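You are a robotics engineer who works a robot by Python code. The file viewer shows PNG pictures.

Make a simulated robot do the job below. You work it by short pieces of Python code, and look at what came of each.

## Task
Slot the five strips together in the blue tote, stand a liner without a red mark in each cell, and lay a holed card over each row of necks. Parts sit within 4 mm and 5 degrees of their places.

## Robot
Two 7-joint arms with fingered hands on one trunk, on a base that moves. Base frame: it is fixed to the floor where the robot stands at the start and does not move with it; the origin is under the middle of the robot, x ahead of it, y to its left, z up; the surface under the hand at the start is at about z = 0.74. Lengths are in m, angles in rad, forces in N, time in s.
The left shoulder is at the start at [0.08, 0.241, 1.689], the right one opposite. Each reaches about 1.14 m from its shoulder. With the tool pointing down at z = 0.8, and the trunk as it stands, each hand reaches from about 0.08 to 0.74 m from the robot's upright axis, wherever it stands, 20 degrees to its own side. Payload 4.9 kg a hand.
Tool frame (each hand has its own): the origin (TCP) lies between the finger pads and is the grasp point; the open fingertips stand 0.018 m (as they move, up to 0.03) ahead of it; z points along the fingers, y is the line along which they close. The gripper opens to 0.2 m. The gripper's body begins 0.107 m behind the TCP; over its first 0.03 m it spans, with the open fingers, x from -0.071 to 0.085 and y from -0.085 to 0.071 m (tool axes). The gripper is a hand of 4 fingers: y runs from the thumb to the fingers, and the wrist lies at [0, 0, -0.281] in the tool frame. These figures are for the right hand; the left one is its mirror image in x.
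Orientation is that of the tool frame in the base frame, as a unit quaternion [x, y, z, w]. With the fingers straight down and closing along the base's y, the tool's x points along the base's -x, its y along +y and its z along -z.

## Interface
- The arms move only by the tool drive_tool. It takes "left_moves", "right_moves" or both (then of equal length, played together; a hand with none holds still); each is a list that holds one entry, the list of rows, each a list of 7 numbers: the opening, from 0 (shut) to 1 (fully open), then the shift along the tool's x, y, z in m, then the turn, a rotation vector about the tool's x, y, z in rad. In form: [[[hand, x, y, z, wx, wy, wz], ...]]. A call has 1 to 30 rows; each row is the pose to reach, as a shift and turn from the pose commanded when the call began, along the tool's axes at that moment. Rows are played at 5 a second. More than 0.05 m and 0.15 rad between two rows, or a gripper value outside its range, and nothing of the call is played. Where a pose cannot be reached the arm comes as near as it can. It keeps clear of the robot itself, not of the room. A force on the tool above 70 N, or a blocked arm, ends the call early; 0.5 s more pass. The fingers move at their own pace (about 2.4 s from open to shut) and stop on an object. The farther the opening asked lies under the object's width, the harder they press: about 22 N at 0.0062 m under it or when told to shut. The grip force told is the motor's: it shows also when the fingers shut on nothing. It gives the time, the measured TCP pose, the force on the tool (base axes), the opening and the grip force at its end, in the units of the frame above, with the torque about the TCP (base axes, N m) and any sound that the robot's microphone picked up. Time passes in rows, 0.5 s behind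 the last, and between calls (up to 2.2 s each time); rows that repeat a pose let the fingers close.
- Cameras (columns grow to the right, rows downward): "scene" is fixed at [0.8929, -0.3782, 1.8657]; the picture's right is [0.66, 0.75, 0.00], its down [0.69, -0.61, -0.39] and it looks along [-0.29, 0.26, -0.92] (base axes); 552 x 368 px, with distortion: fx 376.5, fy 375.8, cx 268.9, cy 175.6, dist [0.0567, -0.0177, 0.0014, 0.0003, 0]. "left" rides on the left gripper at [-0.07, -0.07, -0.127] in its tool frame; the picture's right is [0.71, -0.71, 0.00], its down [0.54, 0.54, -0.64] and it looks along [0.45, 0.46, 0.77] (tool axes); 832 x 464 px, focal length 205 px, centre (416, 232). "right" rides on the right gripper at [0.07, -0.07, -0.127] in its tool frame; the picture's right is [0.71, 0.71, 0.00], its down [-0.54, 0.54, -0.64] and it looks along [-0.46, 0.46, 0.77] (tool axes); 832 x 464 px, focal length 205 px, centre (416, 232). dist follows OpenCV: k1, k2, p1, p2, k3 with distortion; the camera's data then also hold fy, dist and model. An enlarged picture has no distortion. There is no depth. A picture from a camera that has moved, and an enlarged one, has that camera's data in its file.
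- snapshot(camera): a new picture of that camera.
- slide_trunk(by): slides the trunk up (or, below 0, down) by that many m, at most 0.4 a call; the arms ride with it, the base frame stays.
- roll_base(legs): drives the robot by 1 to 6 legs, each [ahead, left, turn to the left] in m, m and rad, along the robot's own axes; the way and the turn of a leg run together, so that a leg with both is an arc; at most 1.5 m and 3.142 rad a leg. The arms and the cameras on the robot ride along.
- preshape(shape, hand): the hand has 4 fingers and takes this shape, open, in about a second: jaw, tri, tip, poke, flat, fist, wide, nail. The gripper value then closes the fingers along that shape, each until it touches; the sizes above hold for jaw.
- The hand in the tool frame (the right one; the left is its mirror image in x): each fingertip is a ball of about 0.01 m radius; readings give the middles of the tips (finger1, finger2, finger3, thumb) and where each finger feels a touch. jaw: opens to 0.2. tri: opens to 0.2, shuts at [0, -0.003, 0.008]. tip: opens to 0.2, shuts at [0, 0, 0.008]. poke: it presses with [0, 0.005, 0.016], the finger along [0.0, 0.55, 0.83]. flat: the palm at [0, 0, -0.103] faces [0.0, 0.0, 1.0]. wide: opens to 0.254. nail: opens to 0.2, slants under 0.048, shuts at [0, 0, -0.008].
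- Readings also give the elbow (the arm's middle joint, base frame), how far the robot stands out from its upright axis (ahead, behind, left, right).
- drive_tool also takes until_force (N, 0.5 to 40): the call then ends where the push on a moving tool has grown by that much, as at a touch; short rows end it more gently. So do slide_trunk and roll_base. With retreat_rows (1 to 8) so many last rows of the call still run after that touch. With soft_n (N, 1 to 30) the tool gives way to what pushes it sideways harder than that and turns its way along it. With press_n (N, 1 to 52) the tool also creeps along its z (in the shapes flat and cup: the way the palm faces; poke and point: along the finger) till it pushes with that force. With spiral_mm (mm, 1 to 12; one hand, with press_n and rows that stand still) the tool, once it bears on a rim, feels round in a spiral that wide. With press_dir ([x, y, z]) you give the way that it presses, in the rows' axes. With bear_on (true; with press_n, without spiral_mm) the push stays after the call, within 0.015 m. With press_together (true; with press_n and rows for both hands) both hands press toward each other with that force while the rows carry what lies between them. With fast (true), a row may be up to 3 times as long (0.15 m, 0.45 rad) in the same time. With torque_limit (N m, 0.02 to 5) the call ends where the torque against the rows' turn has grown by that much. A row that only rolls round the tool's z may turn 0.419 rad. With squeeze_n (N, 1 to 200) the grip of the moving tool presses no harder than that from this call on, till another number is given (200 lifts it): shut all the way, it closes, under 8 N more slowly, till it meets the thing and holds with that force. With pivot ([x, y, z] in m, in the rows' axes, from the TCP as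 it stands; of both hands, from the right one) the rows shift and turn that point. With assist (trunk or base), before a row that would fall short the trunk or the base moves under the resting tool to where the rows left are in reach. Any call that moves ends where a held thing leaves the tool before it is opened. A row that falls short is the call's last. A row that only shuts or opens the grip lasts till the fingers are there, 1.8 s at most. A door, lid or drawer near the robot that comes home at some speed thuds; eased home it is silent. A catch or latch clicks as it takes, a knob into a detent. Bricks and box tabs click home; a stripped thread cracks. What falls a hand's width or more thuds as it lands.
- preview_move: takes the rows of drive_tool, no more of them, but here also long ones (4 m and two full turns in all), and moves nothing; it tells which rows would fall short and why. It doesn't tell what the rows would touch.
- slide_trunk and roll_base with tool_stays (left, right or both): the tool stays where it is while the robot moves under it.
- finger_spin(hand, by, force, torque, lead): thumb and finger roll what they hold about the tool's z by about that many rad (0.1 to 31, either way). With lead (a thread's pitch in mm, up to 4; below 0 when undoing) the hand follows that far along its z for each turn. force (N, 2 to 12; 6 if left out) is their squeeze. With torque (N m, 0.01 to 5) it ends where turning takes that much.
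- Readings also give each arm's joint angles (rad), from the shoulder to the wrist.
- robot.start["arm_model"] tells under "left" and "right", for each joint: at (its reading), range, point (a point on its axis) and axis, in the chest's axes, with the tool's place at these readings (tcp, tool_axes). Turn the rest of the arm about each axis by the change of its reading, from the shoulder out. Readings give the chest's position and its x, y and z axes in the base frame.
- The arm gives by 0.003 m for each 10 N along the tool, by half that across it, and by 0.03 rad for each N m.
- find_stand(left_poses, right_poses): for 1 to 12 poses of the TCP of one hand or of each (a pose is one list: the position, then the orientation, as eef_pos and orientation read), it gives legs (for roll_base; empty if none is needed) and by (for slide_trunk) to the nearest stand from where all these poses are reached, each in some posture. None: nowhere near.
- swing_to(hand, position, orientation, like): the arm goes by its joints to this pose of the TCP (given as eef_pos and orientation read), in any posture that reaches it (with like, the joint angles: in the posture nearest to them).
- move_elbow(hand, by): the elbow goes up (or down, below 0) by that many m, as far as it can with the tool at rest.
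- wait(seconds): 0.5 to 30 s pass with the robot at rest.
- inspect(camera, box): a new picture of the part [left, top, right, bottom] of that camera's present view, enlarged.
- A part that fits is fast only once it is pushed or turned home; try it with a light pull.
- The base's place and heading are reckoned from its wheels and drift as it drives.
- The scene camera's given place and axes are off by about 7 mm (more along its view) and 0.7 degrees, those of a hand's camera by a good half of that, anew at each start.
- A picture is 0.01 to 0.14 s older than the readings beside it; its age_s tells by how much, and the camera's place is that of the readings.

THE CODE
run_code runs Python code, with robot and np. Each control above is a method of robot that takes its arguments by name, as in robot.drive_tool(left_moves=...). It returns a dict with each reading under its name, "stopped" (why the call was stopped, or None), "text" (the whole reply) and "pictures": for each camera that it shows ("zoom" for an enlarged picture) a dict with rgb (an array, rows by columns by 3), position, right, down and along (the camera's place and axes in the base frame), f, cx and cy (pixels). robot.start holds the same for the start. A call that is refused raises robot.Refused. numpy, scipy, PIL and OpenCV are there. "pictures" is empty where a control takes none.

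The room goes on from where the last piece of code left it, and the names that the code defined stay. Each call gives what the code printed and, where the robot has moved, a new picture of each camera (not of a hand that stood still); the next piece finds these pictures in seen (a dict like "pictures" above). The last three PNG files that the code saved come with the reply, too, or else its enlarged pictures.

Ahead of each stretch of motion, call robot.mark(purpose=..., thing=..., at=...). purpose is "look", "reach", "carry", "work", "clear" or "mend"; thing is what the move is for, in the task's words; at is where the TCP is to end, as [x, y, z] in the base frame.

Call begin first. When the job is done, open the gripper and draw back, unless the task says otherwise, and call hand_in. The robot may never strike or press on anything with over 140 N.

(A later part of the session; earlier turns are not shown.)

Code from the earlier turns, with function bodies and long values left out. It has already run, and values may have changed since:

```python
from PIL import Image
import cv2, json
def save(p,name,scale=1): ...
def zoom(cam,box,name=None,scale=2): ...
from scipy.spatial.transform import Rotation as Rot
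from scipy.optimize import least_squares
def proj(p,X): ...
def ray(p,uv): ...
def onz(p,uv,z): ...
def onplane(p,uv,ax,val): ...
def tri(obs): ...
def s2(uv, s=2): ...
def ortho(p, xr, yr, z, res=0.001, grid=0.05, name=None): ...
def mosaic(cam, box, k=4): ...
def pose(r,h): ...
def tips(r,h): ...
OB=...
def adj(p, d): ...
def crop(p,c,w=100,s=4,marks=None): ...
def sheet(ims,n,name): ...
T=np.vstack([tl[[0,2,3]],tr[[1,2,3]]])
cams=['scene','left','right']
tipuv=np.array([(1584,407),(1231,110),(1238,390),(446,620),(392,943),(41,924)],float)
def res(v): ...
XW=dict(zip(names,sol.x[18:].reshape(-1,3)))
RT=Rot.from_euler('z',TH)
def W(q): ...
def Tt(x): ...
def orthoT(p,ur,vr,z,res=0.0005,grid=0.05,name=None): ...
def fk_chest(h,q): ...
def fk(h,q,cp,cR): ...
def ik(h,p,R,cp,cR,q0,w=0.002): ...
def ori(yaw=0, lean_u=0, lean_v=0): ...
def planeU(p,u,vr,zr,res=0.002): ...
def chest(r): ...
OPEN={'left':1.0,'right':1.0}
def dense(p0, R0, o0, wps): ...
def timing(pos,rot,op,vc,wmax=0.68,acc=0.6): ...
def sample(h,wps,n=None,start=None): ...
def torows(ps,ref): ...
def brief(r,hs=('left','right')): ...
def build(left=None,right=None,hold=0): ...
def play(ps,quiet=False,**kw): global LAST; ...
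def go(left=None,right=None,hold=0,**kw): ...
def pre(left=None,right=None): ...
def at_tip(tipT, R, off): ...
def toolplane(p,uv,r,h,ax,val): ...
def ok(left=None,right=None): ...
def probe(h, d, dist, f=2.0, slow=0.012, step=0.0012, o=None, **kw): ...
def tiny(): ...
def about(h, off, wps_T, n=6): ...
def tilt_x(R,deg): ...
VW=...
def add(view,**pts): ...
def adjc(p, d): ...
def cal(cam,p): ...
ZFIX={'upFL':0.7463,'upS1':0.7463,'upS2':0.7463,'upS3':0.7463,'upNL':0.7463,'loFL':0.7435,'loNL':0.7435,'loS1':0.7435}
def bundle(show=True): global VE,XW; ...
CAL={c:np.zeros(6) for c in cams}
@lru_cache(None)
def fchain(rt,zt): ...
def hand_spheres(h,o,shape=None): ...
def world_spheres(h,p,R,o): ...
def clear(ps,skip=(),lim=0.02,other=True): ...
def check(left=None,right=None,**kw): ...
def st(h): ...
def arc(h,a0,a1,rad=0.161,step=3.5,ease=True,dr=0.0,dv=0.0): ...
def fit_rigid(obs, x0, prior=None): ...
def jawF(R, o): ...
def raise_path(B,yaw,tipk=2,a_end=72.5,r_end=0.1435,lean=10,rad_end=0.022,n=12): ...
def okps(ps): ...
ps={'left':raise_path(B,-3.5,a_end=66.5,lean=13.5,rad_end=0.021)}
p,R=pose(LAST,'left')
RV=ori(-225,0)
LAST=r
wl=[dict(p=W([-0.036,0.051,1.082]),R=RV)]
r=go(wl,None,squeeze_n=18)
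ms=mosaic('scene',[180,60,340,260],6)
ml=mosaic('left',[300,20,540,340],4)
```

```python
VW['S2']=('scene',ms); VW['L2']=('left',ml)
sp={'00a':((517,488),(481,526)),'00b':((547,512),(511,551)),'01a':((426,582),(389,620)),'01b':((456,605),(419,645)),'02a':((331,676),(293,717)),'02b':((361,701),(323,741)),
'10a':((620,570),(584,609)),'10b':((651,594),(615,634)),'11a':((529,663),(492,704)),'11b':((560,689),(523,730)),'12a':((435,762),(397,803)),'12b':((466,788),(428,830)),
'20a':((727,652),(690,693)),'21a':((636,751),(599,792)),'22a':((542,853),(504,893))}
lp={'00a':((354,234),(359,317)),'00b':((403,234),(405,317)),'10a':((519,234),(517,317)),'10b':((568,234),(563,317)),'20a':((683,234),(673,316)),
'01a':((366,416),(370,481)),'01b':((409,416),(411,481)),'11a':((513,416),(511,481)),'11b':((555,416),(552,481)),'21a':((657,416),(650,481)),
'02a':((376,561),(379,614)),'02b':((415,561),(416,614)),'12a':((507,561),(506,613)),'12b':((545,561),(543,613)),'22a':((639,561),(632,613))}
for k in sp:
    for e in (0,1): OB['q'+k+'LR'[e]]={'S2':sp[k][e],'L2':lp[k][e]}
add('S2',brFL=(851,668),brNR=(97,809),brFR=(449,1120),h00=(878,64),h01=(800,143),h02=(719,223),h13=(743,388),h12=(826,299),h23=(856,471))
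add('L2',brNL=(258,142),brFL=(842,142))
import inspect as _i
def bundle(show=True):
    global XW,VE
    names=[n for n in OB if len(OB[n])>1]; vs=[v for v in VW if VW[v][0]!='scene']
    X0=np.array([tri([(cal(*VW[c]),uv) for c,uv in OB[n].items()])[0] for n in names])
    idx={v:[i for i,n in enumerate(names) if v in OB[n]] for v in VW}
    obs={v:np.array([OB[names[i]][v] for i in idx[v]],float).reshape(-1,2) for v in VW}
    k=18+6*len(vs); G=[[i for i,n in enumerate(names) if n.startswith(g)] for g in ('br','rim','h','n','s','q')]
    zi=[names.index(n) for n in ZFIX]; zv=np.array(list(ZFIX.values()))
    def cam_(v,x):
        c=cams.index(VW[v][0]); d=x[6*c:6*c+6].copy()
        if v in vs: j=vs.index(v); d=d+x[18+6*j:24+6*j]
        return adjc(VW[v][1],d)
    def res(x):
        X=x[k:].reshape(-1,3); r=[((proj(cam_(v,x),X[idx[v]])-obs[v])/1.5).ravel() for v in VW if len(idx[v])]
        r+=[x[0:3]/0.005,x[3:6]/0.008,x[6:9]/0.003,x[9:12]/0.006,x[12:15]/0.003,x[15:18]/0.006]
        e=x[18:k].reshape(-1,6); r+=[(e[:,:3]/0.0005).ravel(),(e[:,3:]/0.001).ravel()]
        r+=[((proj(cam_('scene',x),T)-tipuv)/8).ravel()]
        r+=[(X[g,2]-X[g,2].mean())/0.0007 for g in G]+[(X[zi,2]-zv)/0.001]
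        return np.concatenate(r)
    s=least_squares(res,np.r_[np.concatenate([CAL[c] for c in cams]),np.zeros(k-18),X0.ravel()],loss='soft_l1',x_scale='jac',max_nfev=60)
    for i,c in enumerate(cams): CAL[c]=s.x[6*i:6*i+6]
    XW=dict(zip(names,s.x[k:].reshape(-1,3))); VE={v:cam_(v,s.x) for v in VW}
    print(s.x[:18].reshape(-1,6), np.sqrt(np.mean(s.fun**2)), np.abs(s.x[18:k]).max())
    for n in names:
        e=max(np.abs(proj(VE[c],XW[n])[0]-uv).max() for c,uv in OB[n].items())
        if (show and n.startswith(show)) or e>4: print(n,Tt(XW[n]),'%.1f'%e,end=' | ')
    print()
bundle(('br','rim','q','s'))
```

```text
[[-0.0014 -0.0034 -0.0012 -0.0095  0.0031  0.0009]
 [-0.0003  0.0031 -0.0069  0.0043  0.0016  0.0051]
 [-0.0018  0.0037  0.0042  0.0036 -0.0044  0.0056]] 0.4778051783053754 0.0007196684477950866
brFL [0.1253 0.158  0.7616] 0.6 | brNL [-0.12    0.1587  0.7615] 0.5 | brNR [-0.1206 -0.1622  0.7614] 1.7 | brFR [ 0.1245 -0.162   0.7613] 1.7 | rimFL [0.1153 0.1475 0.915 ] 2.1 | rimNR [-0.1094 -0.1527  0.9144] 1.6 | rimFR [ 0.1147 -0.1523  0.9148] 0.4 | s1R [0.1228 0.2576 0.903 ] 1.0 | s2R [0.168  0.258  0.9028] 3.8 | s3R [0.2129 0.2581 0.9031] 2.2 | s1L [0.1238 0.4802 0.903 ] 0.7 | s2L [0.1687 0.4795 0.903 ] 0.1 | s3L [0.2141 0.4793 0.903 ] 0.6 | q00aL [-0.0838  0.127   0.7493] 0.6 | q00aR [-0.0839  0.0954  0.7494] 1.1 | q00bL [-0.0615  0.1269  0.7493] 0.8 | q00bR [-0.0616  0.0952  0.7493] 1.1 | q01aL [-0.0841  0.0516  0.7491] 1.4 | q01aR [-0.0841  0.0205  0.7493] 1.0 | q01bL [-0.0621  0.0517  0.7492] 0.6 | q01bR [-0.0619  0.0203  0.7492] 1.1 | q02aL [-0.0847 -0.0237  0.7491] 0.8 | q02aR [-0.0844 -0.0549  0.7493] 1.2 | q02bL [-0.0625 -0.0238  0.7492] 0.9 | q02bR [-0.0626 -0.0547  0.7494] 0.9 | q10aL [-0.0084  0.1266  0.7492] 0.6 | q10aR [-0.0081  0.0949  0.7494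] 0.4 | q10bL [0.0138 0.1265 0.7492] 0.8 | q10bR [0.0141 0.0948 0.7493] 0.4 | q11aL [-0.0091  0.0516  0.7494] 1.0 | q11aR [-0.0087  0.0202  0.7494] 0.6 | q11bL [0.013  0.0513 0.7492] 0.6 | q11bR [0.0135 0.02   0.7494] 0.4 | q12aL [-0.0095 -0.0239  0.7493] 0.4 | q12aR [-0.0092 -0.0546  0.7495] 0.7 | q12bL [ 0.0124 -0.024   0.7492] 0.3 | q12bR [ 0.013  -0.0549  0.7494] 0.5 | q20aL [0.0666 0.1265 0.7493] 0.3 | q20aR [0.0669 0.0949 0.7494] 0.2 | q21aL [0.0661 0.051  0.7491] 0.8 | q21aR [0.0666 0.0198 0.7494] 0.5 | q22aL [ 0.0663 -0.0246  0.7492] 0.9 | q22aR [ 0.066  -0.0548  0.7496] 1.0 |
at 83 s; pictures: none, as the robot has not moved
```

```python
def overlay(p,segs,name,scale=1,box=None,col=(255,0,0)):
    im=np.ascontiguousarray(p['rgb']).copy()
    if scale!=1: im=cv2.resize(im,None,fx=scale,fy=scale,interpolation=cv2.INTER_CUBIC)
    for a,b in segs:
        pts=W(np.linspace(a,b,12)); uv=((proj(p,pts)+0.5)*scale-0.5)
        cv2.polylines(im,[np.round(uv*16).astype(np.int32)],False,col,1,cv2.LINE_AA,4)
    if box is not None: im=im[int(box[1]*scale):int(box[3]*scale),int(box[0]*scale):int(box[2]*scale)]
    if name: Image.fromarray(im).save(name)
    return im
def edge_pts(p,a,b,n=14,w=5,trim=0.08,pol=0):
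    # strongest colour edge near the projected segment (table axes); returns (t, pixel) pairs
    im=cv2.GaussianBlur(p['rgb'].astype(np.float32),(0,0),0.8); out=[]
    A,B_=proj(p,W([a,b])); d=(B_-A)/np.linalg.norm(B_-A); nn=np.array([-d[1],d[0]]); s=np.arange(-w,w+0.01,0.25)
    for t in np.linspace(trim,1-trim,n):
        c=proj(p,W(np.array(a)+(np.array(b)-np.array(a))*t))[0]
        if not(w+3<c[0]<im.shape[1]-w-3 and w+3<c[1]<im.shape[0]-w-3): continue
        g=0
        for k in (-2,0,2):
            q=(c+k*d+s[:,None]*nn).astype(np.float32); g=g+cv2.remap(im,q[None,:,0],q[None,:,1],cv2.INTER_LINEAR)[0]
        gr=np.linalg.norm(g[4:]-g[:-4],axis=1)/3; j=gr.argmax()
        if 0<j<len(gr)-1 and gr[j]>5:
            m=slice(max(j-4,0),j+5); wt=np.maximum(gr[m]-0.6*gr[j],0); out.append((t,c+nn*(s[2:-2][m]@wt/wt.sum()),nn))
    return out
PIT=0.0753; TT=0.003
S2,L2=VE['S2'],VE['L2']
pts=[(S2,(119,627),lambda L,H:(0,-L,H)),(S2,(177,768),lambda L,H:(TT/2,-L,0)),(S2,(628,333),lambda L,H:(TT/2,L,0)),(S2,(277,584),lambda L,H:(TT/2,-PIT,H/2)),(S2,(402,464),lambda L,H:(TT/2,0,H/2)),
(L2,(454,167),lambda L,H:(0,L,0)),(L2,(484.5,213),lambda L,H:(0,L,H)),(L2,(472.5,712),lambda L,H:(0,PIT+0.0068,H)),(L2,(470,783),lambda L,H:(0,PIT-0.0068,H)),(L2,(464,998),lambda L,H:(0,0.0068,H)),(L2,(463,1037),lambda L,H:(0,-0.0068,H)),(L2,(459,1165),lambda L,H:(0,-PIT+0.0068,H))]
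def f(x):
    R=Rot.from_rotvec(x[3:6]); return np.concatenate([proj(p,W(x[:3]+R.apply(l(x[6],x[7]))))[0]-uv for p,uv,l in pts])
s=least_squares(f,[-0.036,0,0.938,0,0,0,0.147,0.16],loss='soft_l1',f_scale=2); print(s.x,np.degrees(s.x[3:6]),np.round(s.fun,1))
```

```text
[-0.0406  0.0023  0.9327  0.0187  0.0247 -0.0215  0.1487  0.1617] [ 1.0742  1.4134 -1.2297] [-1.4  0.7  2.8  0.1 -3.5 -0.3  1.5 -0.7  0.5 -0.3 -0.1  1.2  1.2 -0.5 -0.9  3.2 -0.2 -2.1 -0.3  1.6 -0.4 -1.4  0.  -0.3]
at 83 s; pictures: none, as the robot has not moved
```

```python
def fit_edges(edges,x0,pts=(),iters=(6,3),prior=None,verbose=True):
    # edges: (picture, local a, local b) with a,b functions of x or plain; x[:6] pose in table axes
    x=np.array(x0,float); ev=lambda l,x: np.array(l(x) if callable(l) else l,float)
    for w in iters:
        R=Rot.from_rotvec(x[3:6]); D=[]
        for e in edges:
            p,a,b=e[:3]; D.append((p,a,b,edge_pts(p,x[:3]+R.apply(ev(a,x)),x[:3]+R.apply(ev(b,x)),n=e[3] if len(e)>3 else 10,w=w)))
        def f(x,split=False):
            R=Rot.from_rotvec(x[3:6]); r=[]
            for p,a,b,E in D:
                if not E: r.append(np.zeros(0)); continue
                a_,b_=ev(a,x),ev(b,x); t=np.array([e[0] for e in E])[:,None]
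                uv=proj(p,W(x[:3]+R.apply(a_+(b_-a_)*t))); r.append(((uv-np.array([e[1] for e in E]))*np.array([e[2] for e in E])).sum(1))
            for p,uv,l in pts: r.append((proj(p,W(x[:3]+R.apply(ev(l,x))))[0]-uv)*0.7)
            if prior: r.append(np.atleast_1d(prior(x)))
            return r if split else np.concatenate(r)
        s=least_squares(f,x,loss='soft_l1',f_scale=0.7,x_scale='jac'); x=s.x
    if verbose:
        print('res',[(len(r),round(float(np.median(r)),1),round(float(np.std(r)),1)) for r in f(x,True) if len(r)])
        try: sd=np.sqrt(np.diag(np.linalg.inv(s.jac.T@s.jac))); print('sd',sd[:3]*1000,np.degrees(sd[3:6]),sd[6:]*1000)
        except Exception as e: pass
        print('pose',x[:3],np.degrees(x[3:6]).round(2),x[6:])
    return x
def long_edges(S,Lc):
    E=[]
    if S is not None:
        E+=[(S,lambda x:(x[8]/2,-x[6],0),lambda x:(x[8]/2,x[6],0),24),(S,lambda x:(-x[8]/2,-x[6],x[7]),lambda x:(-x[8]/2,-PIT-0.008,x[7])),(S,lambda x:(-x[8]/2,-PIT+0.008,x[7]),lambda x:(-x[8]/2,-0.008,x[7])),
            (S,lambda x:(-x[8]/2,-x[6],0),lambda x:(-x[8]/2,-x[6],x[7])),(S,lambda x:(x[8]/2,x[6],0),lambda x:(x[8]/2,x[6],0.07))]
    return E
E_=long_edges(S2,L2)+[(L2,lambda x:(-x[8]/2,x[6],0),lambda x:(-x[8]/2,-0.04,0),14),(L2,lambda x:(x[8]/2,x[6],x[7]),lambda x:(x[8]/2,0.085,x[7])),(L2,lambda x:(-x[8]/2,x[6],x[7]),lambda x:(-x[8]/2,0.085,x[7])),(L2,lambda x:(x[8]/2,0.03,x[7]),lambda x:(x[8]/2,0.008,x[7]),5),(L2,lambda x:(x[8]/2,-0.01,x[7]),lambda x:(x[8]/2,-0.06,x[7]),6),(L2,lambda x:(-x[8]/2,-0.01,x[7]),lambda x:(-x[8]/2,-0.06,x[7]),6)]
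P_=[(p,np.array(uv),(lambda l:(lambda x:l(x[6],x[7])))(l)) for p,uv,l in pts[3:]]
xs=fit_edges(E_,np.r_[s.x,0.003],P_,prior=lambda x:(x[8]-0.003)/0.0005)
def strip_segs(x):
    R=Rot.from_rotvec(x[3:6]); L,H,t=x[6:9]; out=[]
    for a in (-t/2,t/2):
        c=[x[:3]+R.apply(q) for q in ((a,-L,0),(a,L,0),(a,L,H),(a,-L,H))]; out+=[(c[i],c[(i+1)%4]) for i in range(4)]
    return out
ch=[((u,v,0.745),(u,v,0.895)) for u in (-0.0357,0.0397) for v in (0.142,-0.146)]
overlay(S2,strip_segs(xs)+ch,'a.png',scale=2,box=(80,250,780,820));
overlay(L2,strip_segs(xs)+ch,'b.png',scale=3,box=(380,130,760,300));
```

```text
res [(24, 0.1, 0.6), (10, 0.2, 0.2), (10, 0.9, 0.1), (10, 0.3, 1.0), (10, 0.3, 0.5), (12, 0.0, 0.2), (10, 0.0, 0.1), (9, 0.3, 0.6), (5, 0.1, 0.1), (6, 0.5, 0.8), (6, 0.3, 0.1), (2, -0.5, 1.1), (2, -0.6, 0.6), (2, 1.9, 2.7), (2, 0.2, 0.3), (2, 1.5, 2.1), (2, 0.1, 0.2), (2, 2.3, 2.2), (2, 1.4, 1.3), (2, 2.4, 2.0), (1, 0.9, 0.0)]
sd [0.109  0.2487 0.4848] [0.0954 0.0346 0.0261] [0.142  0.5837 0.0626]
pose [-0.0408  0.0015  0.934 ] [ 0.68  1.48 -1.17] [0.1484 0.162  0.0034]
at 83 s; pictures: a.png, b.png
```

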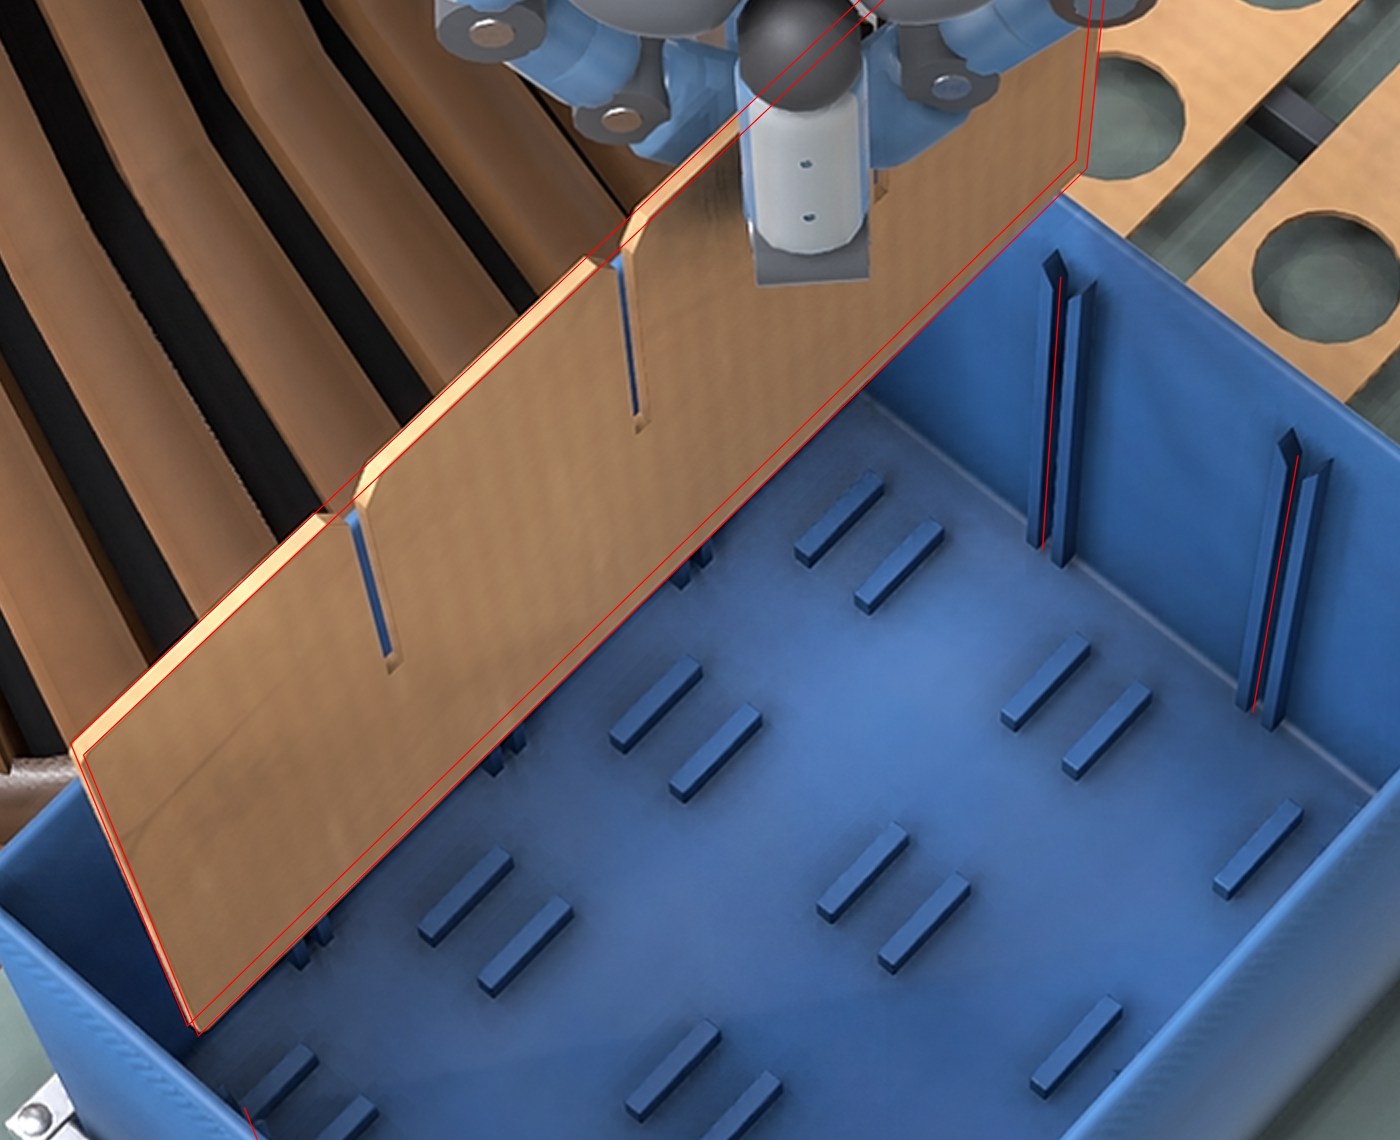

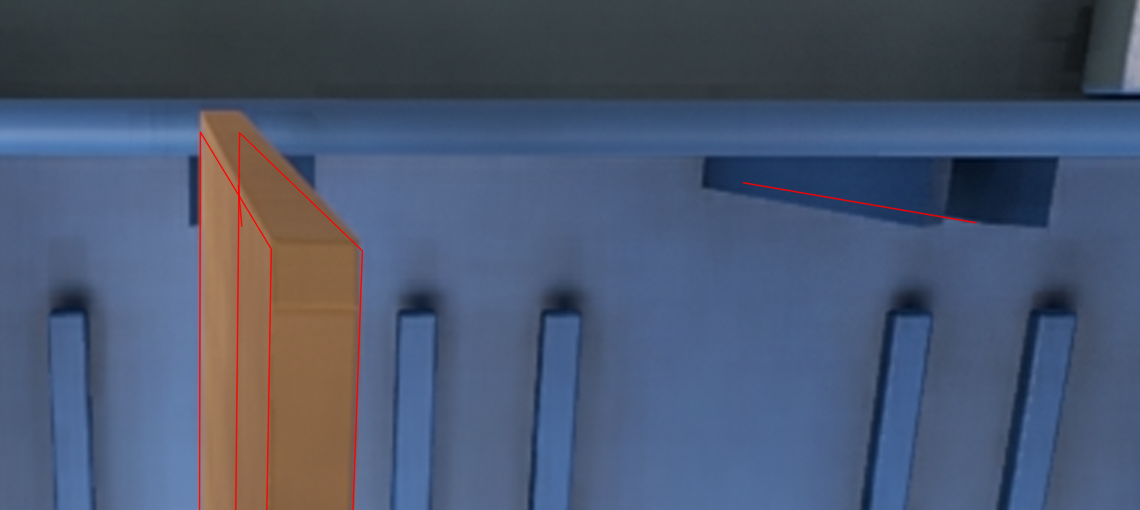

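```python
print('left rim outer/inner',Tt(onz(L2,(600,163),0.913)),Tt(onz(L2,(600,181.7),0.913)),Tt(onz(L2,(250,163),0.913)),Tt(onz(L2,(250,181.7),0.913)))
print('cam',Tt(L2['position']))
# floor junctions
for nm,p,a,b in (('S left',S2,(-0.1,0.1475,0.7445),(-0.045,0.1475,0.7445)),('S left2',S2,(-0.025,0.1475,0.7445),(0.03,0.1475,0.7445)),('L near',L2,(-0.1095,0.13,0.7445),(-0.1095,0.085,0.7445)),('L far',L2,(0.1135,0.13,0.7445),(0.1135,0.085,0.7445))):
    e=edge_pts(p,a,b,n=5,w=8); print(nm,np.round([Tt(onz(p,x[1],0.7445))[:2] for x in e],4).tolist())
# guides' mouths
for nm,uv in (('nearch mouth a',(443.3,205)),('nearch mouth b',(484.7,205)),('farch b',(729,205))): print(nm,Tt(onz(L2,uv,0.895)))
for nm,uv in (('a',(1055/2+80,250/2+250)),('b',(1096/2+80,281/2+250))): print(nm,Tt(onplane(dict(S2),uv,2,0.895)))
def onT(p,uv,ax,val):
    o,d=ray(p,uv); o=Tt(o); d=RT.inv().apply(d); return o+d*(val-o[ax])/d[ax]
for nm,uv in (('mouth a wall',(1055/2+80,250/2+250)),('mouth b wall',(1096/2+80,281/2+250)),('far a',(1288/2+80,429/2+250)),('far b',(1333/2+80,460/2+250))): print(nm,onT(S2,uv,1,0.1478))
for nm,uv in (('bot a',(1040/2+80,547/2+250)),('bot b',(1052/2+80,558/2+250))): print(nm,onT(S2,uv,2,0.7445))
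print('strip bottom-left by L2',[Tt(onz(L2,(454,167),z)) for z in (0.934,0.937)])
p=zoom('scene',[270,112,316,158],'a.png',1.6)
```

```text
left rim outer/inner [0.0039 0.1518 0.913 ] [0.0044 0.1477 0.913 ] [-0.0951  0.1522  0.913 ] [-0.0958  0.1481  0.913 ]
cam [-0.0368  0.1524  1.215 ]
S left [[-0.0955, 0.1472], [-0.084, 0.1471], [-0.0724, 0.1471], [-0.0609, 0.147], [-0.0493, 0.147]]
S left2 [[-0.0205, 0.1468], [-0.009, 0.1468], [0.0026, 0.1466], [0.0142, 0.1466], [0.0257, 0.1467]]
L near [[-0.1066, 0.1267], [-0.1067, 0.1172], [-0.1068, 0.1077], [-0.1067, 0.0983], [-0.1064, 0.0889]]
L far [[0.1136, 0.1264], [0.1134, 0.117], [0.1126, 0.1077], [0.1132, 0.0981], [0.1127, 0.0888]]
nearch mouth a [-0.0409  0.142   0.895 ]
nearch mouth b [-0.0281  0.142   0.895 ]
farch b [0.0472 0.1417 0.895 ]
a [-0.0413  0.1469  0.895 ]
b [-0.028   0.1468  0.895 ]
mouth a wall [-0.042   0.1478  0.893 ]
mouth b wall [-0.0287  0.1478  0.8929]
far a [0.0326 0.1478 0.8912]
far b [0.0466 0.1478 0.8925]
bot a [-0.0365  0.1425  0.7445]
bot b [-0.0318  0.1421  0.7445]
strip bottom-left by L2 [array([-0.0374,  0.1512,  0.934 ]), array([-0.0374,  0.1512,  0.937 ])]
at 83 s; pictures: a.png
```

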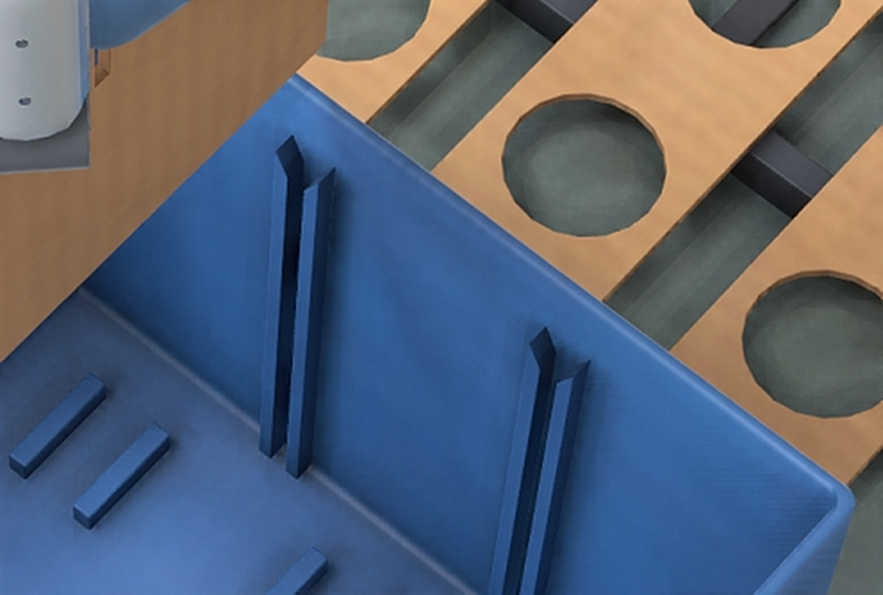

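```python
TC=np.array([0.0022,-0.0018]); TYAW=-0.25; ZF=0.7445
RZT=Rot.from_euler('z',TYAW,degrees=True)
def tote(u,v,z): return np.r_[TC,0]+RZT.apply([u,v,z])
def in_hand(h,x):
    p,R=pose(LAST,h); Rs=RT*Rot.from_rotvec(x[3:6]); return R.inv().apply(W(x[:3])-p),R.inv()*Rs
def tcp_for(ih,posT,RsT):
    R=RT*RsT*ih[1].inv(); return W(posT)-R.apply(ih[0]),R
x=xs.copy(); x[1]=0.0024; x[3]=np.radians(0.9); x[2]=0.9335
IH=in_hand('left',x)
print(x[:3]+Rot.from_rotvec(x[3:6]).apply([0,0.1485,0]))
q,Rq=tcp_for(IH,tote(-PIT/2,0,0.9205),RZT*Rot.from_euler('x',0.3,degrees=True))
robot.mark(purpose='carry',thing='upper long strip',at=[float(a) for a in q-[0,0,0.176]])
r=go([dict(p=q,R=Rq,v=0.03)],None); print(Tt(q),'rot err',np.degrees((pose(r,'left')[1]*Rq.inv()).as_rotvec())); st('left')
pl=cal('left',zoom('left',[350,20,490,120],'b.png',1.5))
ps_=cal('scene',zoom('scene',[190,100,300,210],'a.png',2))
```

```text
[-0.0377  0.1509  0.9358]
  > left joints allow a turn about the tool's z of: [2.443, -3.665]
L t=83.8 T=[-0.0353  0.0476  1.0697] yaw=135.83 lean(u,v)=(-1.70,0.69) F=[ 0.5 -0.3 -0.1] w=0.0256 g=18.0 elb=[-0.01  0.46  1.31] q6=-1.70 q7=-0.58
[-0.0365  0.0483  1.0703] rot err [ 0.1456  0.0609 -0.076 ]
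mean None touch [[-0.006, 0.0001, 0.0022], [0.0011, 0.0074, 0.0029], [0.0075, 0.003, 0.0018], [-0.0033, -0.0087, 0.0032]] 
tips [[-0.0115, 0.001, 0.0019], [0.0005, 0.0117, 0.0021], [0.0122, -0.0009, 0.0028], [0.0, -0.0139, 0.0035]] 
 [[-0.0442, 0.0549, 1.0674], [-0.043, 0.0388, 1.0675], [-0.0259, 0.0397, 1.0673], [-0.0255, 0.0575, 1.0664]]
at 84 s; pictures: scene, left, b.png, a.png
```

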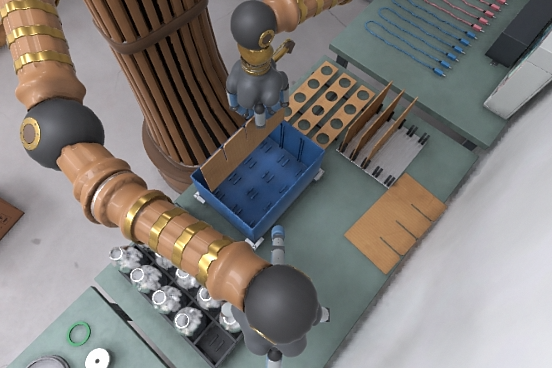

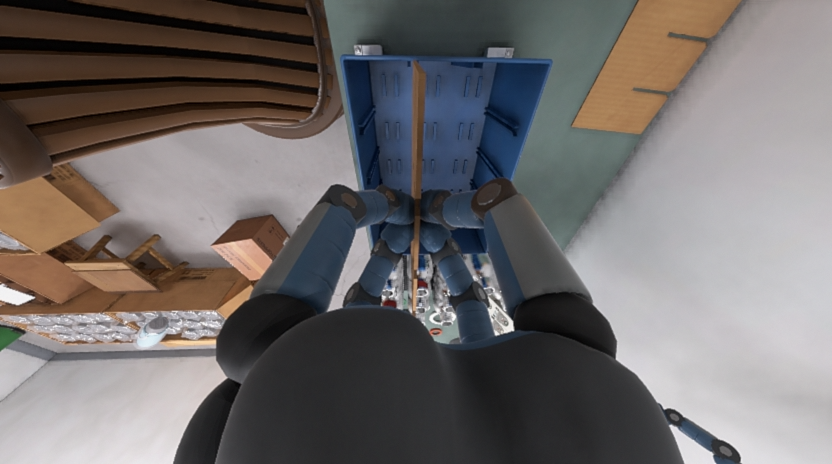

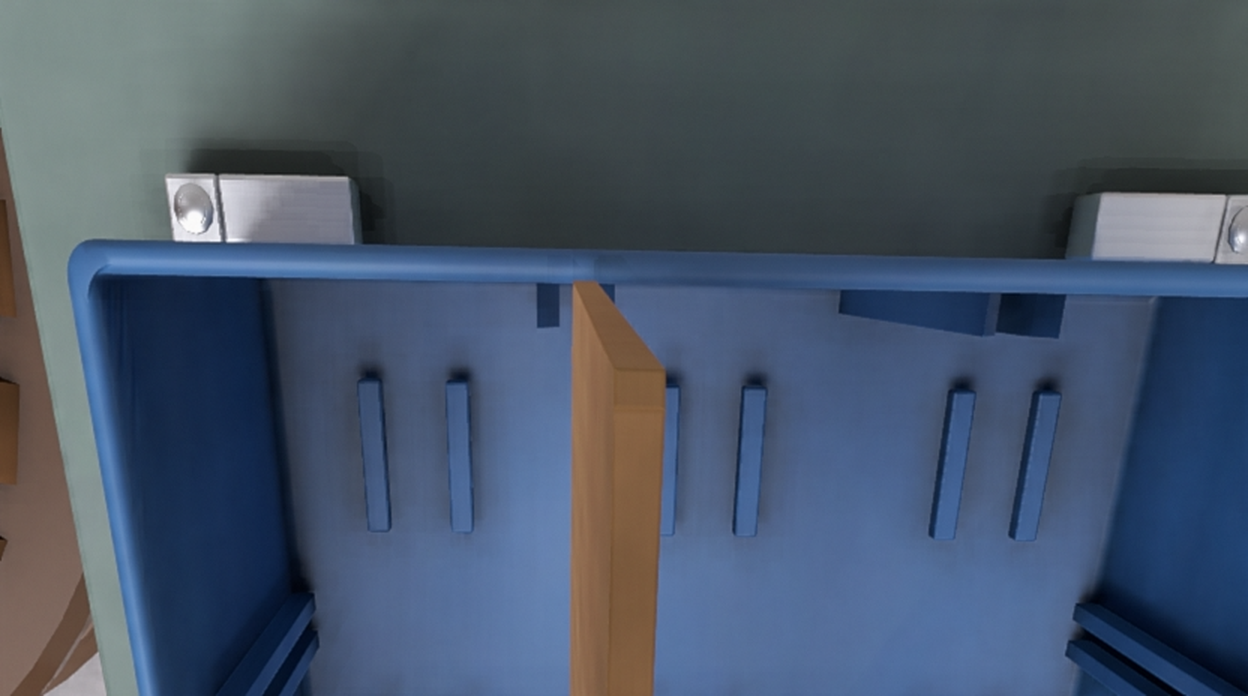

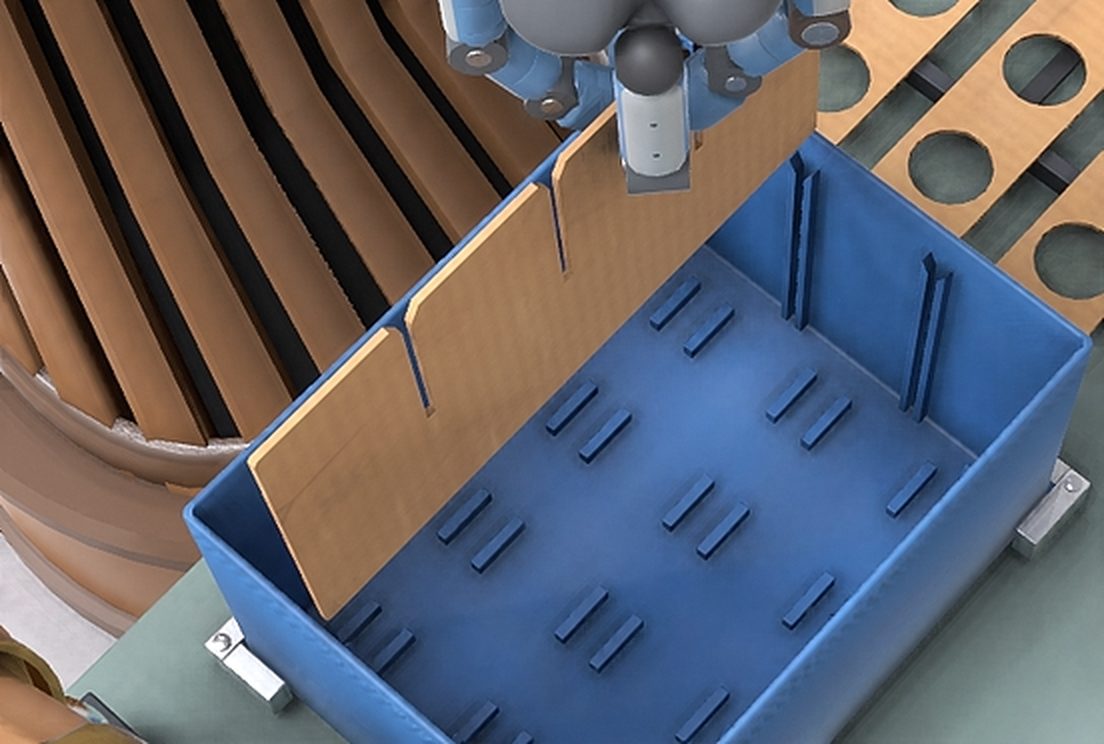

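```python
p,R=pose(LAST,'left'); d=RT.apply([-0.001,-0.0015,0])
ps=[(p+d,R,0.0),(p+d-[0,0,0.001],R,0.0)]+[(p+d-[0,0,z],R,0.0) for z in np.r_[np.arange(0.003,0.012,0.002),np.arange(0.015,0.051,0.004)]]
r=play({'left':ps},until_force=2.5); st('left'); print(r['left_moment'])
pl=cal('left',zoom('left',[350,20,490,120],'b.png',1.2))
ps_=cal('scene',zoom('scene',[190,100,300,210],'a.png',2))
```

```text
STOPPED: stopped in row 5 (left hand): the force on the tool changed by as much as was asked; the commanded pose now lies on the row's line, as far along as the tool got
  > left joints allow a turn about the tool's z of: [2.443, -3.665]
  > stopped in row 5 (left hand): the force on the tool changed by as much as was asked; the commanded pose now lies on the row's line, as far along as the tool got
L t=85.4 T=[-0.0352  0.0461  1.0648] yaw=135.83 lean(u,v)=(-1.70,0.69) F=[-0.1  1.2  1.1] w=0.0251 g=18.1 elb=[-0.01  0.46  1.31] q6=-1.69 q7=-0.58
mean None touch [[-0.0059, -0.0011, 0.0023], [0.0007, 0.0072, 0.0024], [0.0074, 0.0033, 0.0021], [-0.0049, -0.0086, 0.0026]] 
tips [[-0.0115, 0.001, 0.0019], [0.0005, 0.0117, 0.0021], [0.0122, -0.0009, 0.0028], [0.0, -0.0139, 0.0035]] 
 [[-0.0441, 0.0533, 1.0625], [-0.0429, 0.0373, 1.0626], [-0.0257, 0.0382, 1.0624], [-0.0254, 0.056, 1.0615]]
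[0.04, 0.04, -0.01]
at 85 s; pictures: scene, left, b.png, a.png
```

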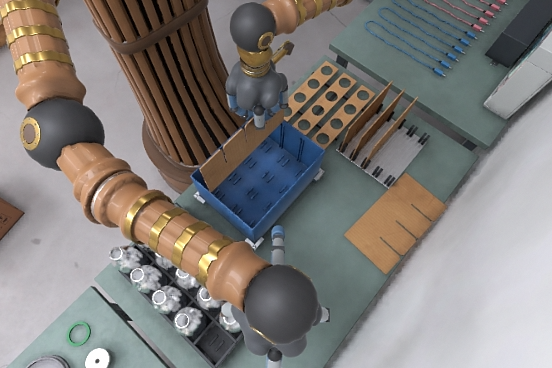

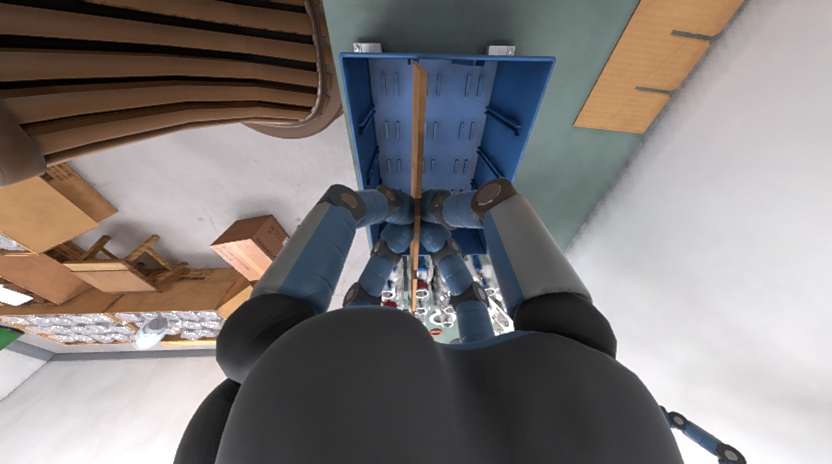

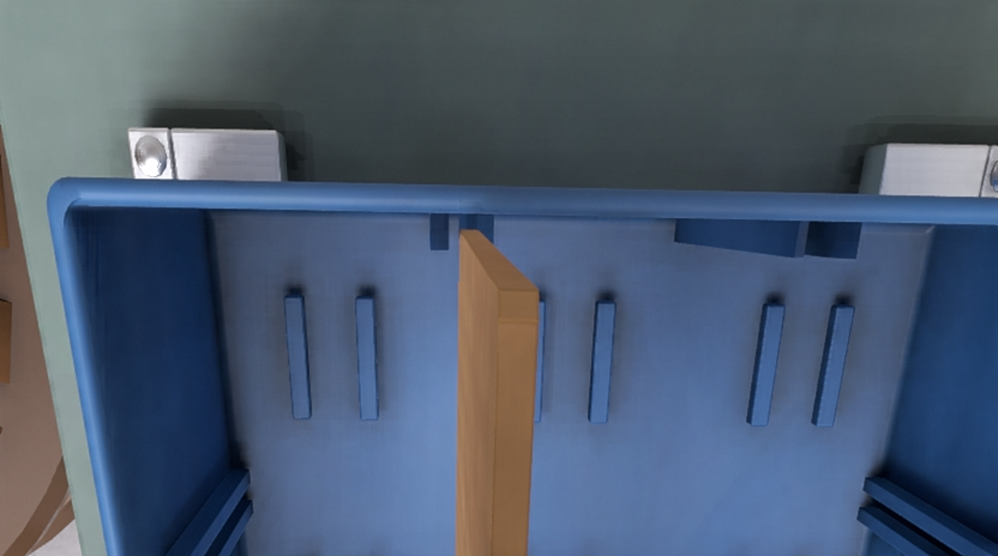

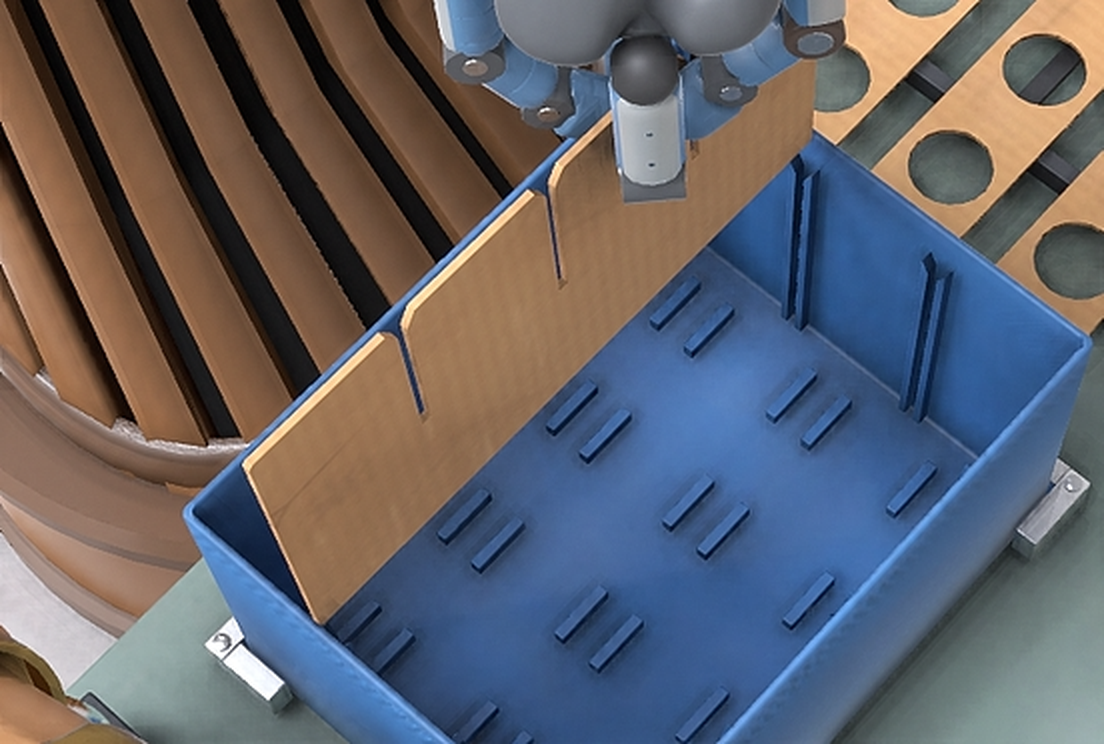

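```python
p,R=pose(LAST,'left'); d=RT.apply([-0.001,0.0015,0.0012])
robot.mark(purpose='mend',thing='upper long strip',at=[float(a) for a in p+d])
r=play({'left':[(p+d*0.6+[0,0,0.0005],R,0.0),(p+d,R,0.0)]}); 
pl=cal('left',zoom('left',[380,35,450,85],'b.png',1.0))
ps_=cal('scene',zoom('scene',[195,165,235,200],'a.png',1.2))
```

```text
> left joints allow a turn about the tool's z of: [2.443, -3.665]
L t=86.3 T=[-0.0369  0.0474  1.0658] yaw=135.83 lean(u,v)=(-1.55,0.75) F=[ 0.3  0.7 -1.1] w=0.0251 g=18.0 elb=[-0.01  0.46  1.31] q6=-1.70 q7=-0.58
at 86 s; pictures: scene, b.png, a.png
```

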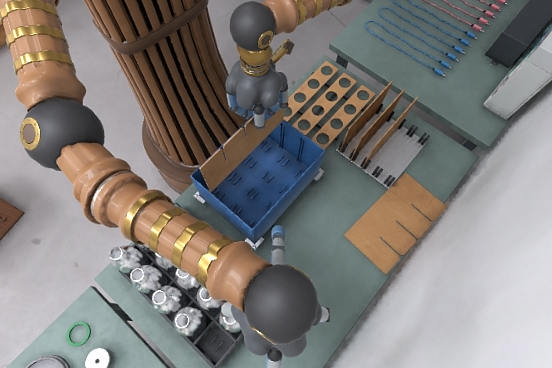

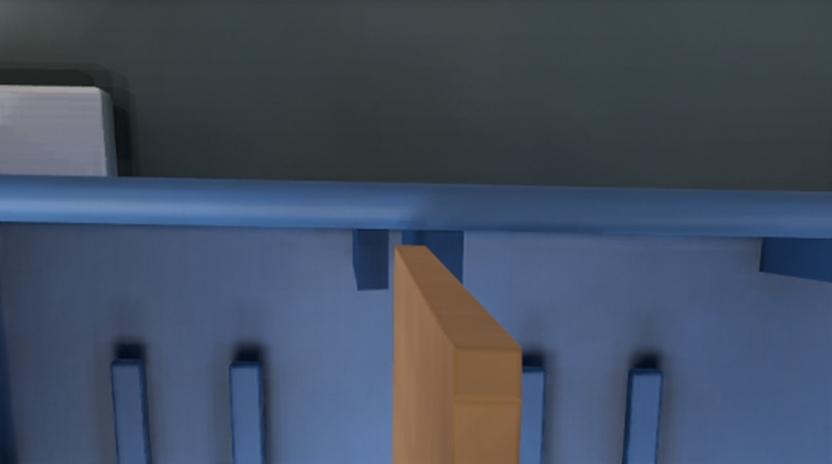

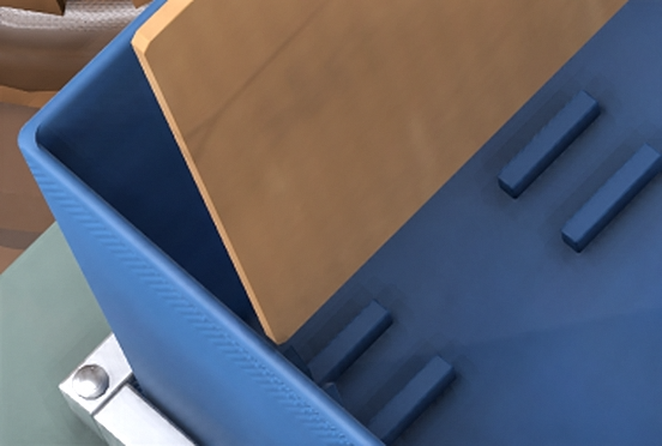

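```python
print(Tt(onz(pl,(410,231),0.913)),Tt(onz(pl,(410,246),0.917)))
p,R=pose(LAST,'left'); d=RT.apply([0,0.0007,0])
ps=[(p+d,R,0.0)]+[(p+d-[0,0,z],R,0.0) for z in np.r_[np.arange(0.001,0.007,0.0015),np.arange(0.009,0.048,0.004)]]
robot.mark(purpose='carry',thing='upper long strip',at=[float(a) for a in p-[0,0,0.172]])
r=play({'left':ps},until_force=3); st('left'); print(r['left_moment'])
pl=cal('left',zoom('left',[380,25,450,85],'b.png',1.0))
ps_=cal('scene',zoom('scene',[190,100,300,210],'a.png',2))
```

```text
[-0.0334  0.149   0.913 ] [-0.0335  0.1478  0.917 ]
  > left joints allow a turn about the tool's z of: [2.443, -3.84]
L t=89.8 T=[-0.0377  0.0485  1.0204] yaw=135.83 lean(u,v)=(-1.55,0.75) F=[-0.7  0.3  0.1] w=0.0251 g=18.0 elb=[-0.02  0.47  1.29] q6=-1.64 q7=-0.61
mean None touch [[-0.0062, 0.0008, 0.0023], [0.0025, 0.0069, 0.0028], [0.0063, 0.0031, 0.0027], [-0.004, -0.0085, 0.0028]] 
tips [[-0.0115, 0.001, 0.0019], [0.0005, 0.0117, 0.0021], [0.0122, -0.0009, 0.0028], [0.0, -0.0139, 0.0035]] 
 [[-0.0466, 0.0558, 1.0182], [-0.0455, 0.0397, 1.0182], [-0.0283, 0.0406, 1.018], [-0.0279, 0.0584, 1.017]]
[0.01, -0.02, 0.01]
at 90 s; pictures: scene, left, b.png, a.png
```

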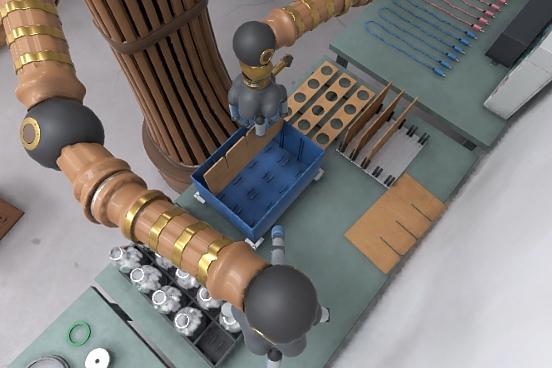

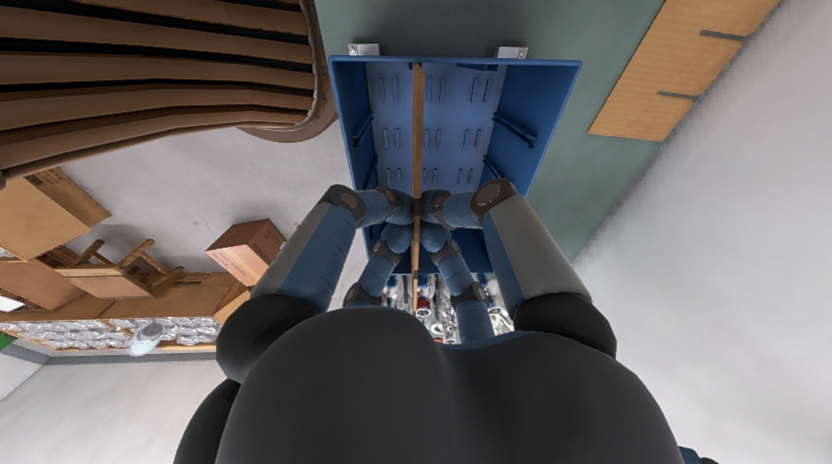

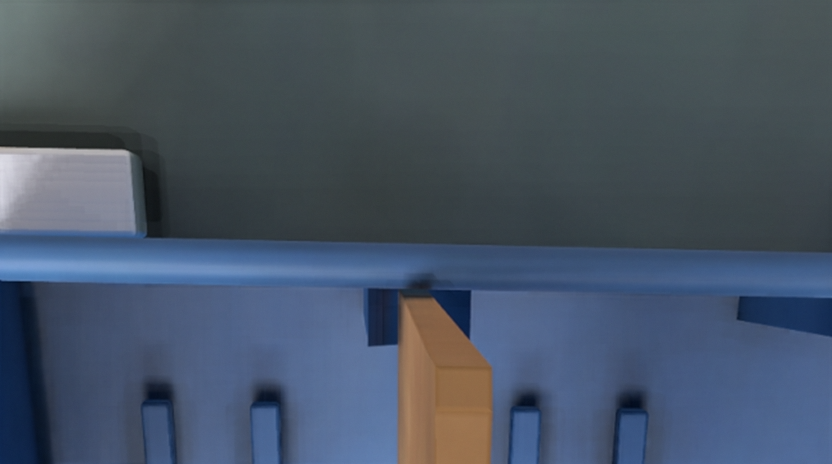

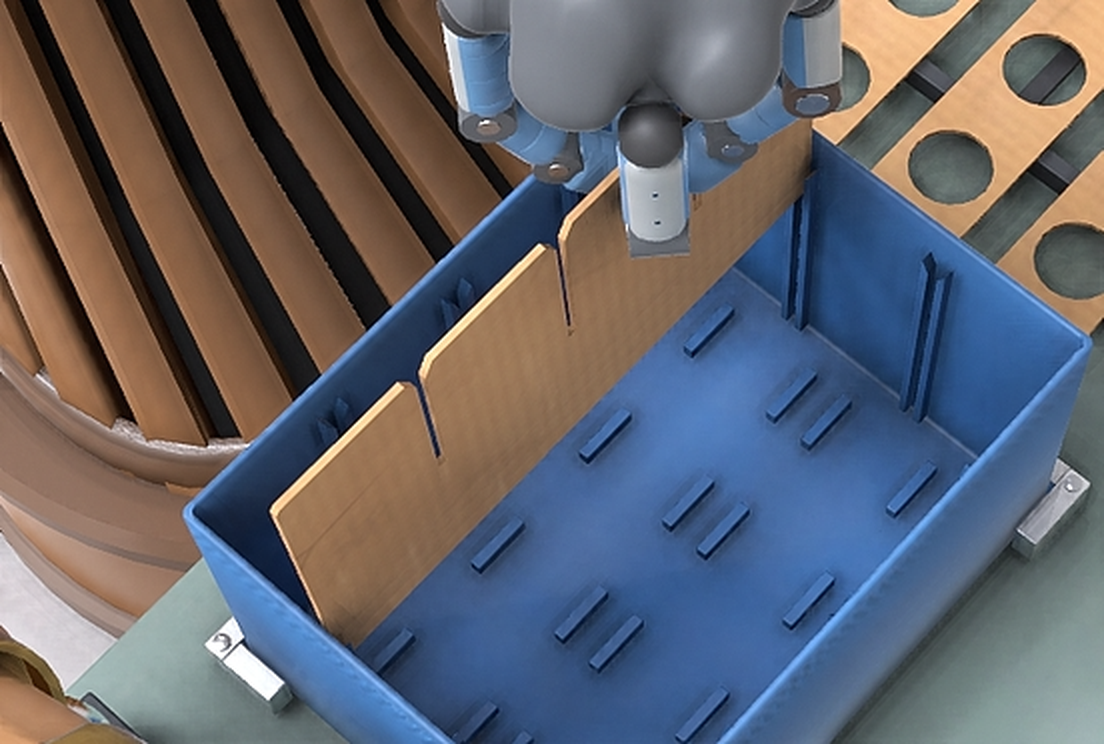

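```python
p,R=pose(LAST,'left')
zs=np.r_[np.arange(0.005,0.1201,0.005),np.arange(0.122,0.1321,0.002)]
ps=[(p+RT.apply([0.001*min(1,z/0.02),0,-z]),R,0.0) for z in zs]
clear({'left':ps})
r=play({'left':ps},until_force=5); st('left'); print(r['left_moment'])
ps_=cal('scene',zoom('scene',[190,100,300,220],'a.png',2))
```

```text
30 rows; near: {}
STOPPED: stopped in row 30 (left hand): the force on the tool changed by as much as was asked; the commanded pose now lies on the row's line, as far along as the tool got
  > left joints allow a turn about the tool's z of: [2.618, -4.363]
  > stopped in row 30 (left hand): the force on the tool changed by as much as was asked; the commanded pose now lies on the row's line, as far along as the tool got
L t=96.5 T=[-0.037   0.0479  0.891 ] yaw=135.83 lean(u,v)=(-1.55,0.75) F=[ 0.7 -0.9  0.3] w=0.0250 g=18.2 elb=[-0.05  0.46  1.23] q6=-1.47 q7=-0.69
mean None touch [[-0.0053, -0.0006, 0.0028], [0.002, 0.0065, 0.0027], [0.0071, 0.003, 0.0025], [-0.0043, -0.0091, 0.003]] 
tips [[-0.0115, 0.001, 0.0019], [0.0005, 0.0117, 0.0021], [0.0122, -0.0009, 0.0028], [0.0001, -0.0145, 0.0039]] 
 [[-0.0459, 0.0552, 0.8888], [-0.0447, 0.0391, 0.8888], [-0.0275, 0.04, 0.8886], [-0.0267, 0.0582, 0.8872]]
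[-0.03, -0.03, 0.02]
at 97 s; pictures: scene, left, a.png
```

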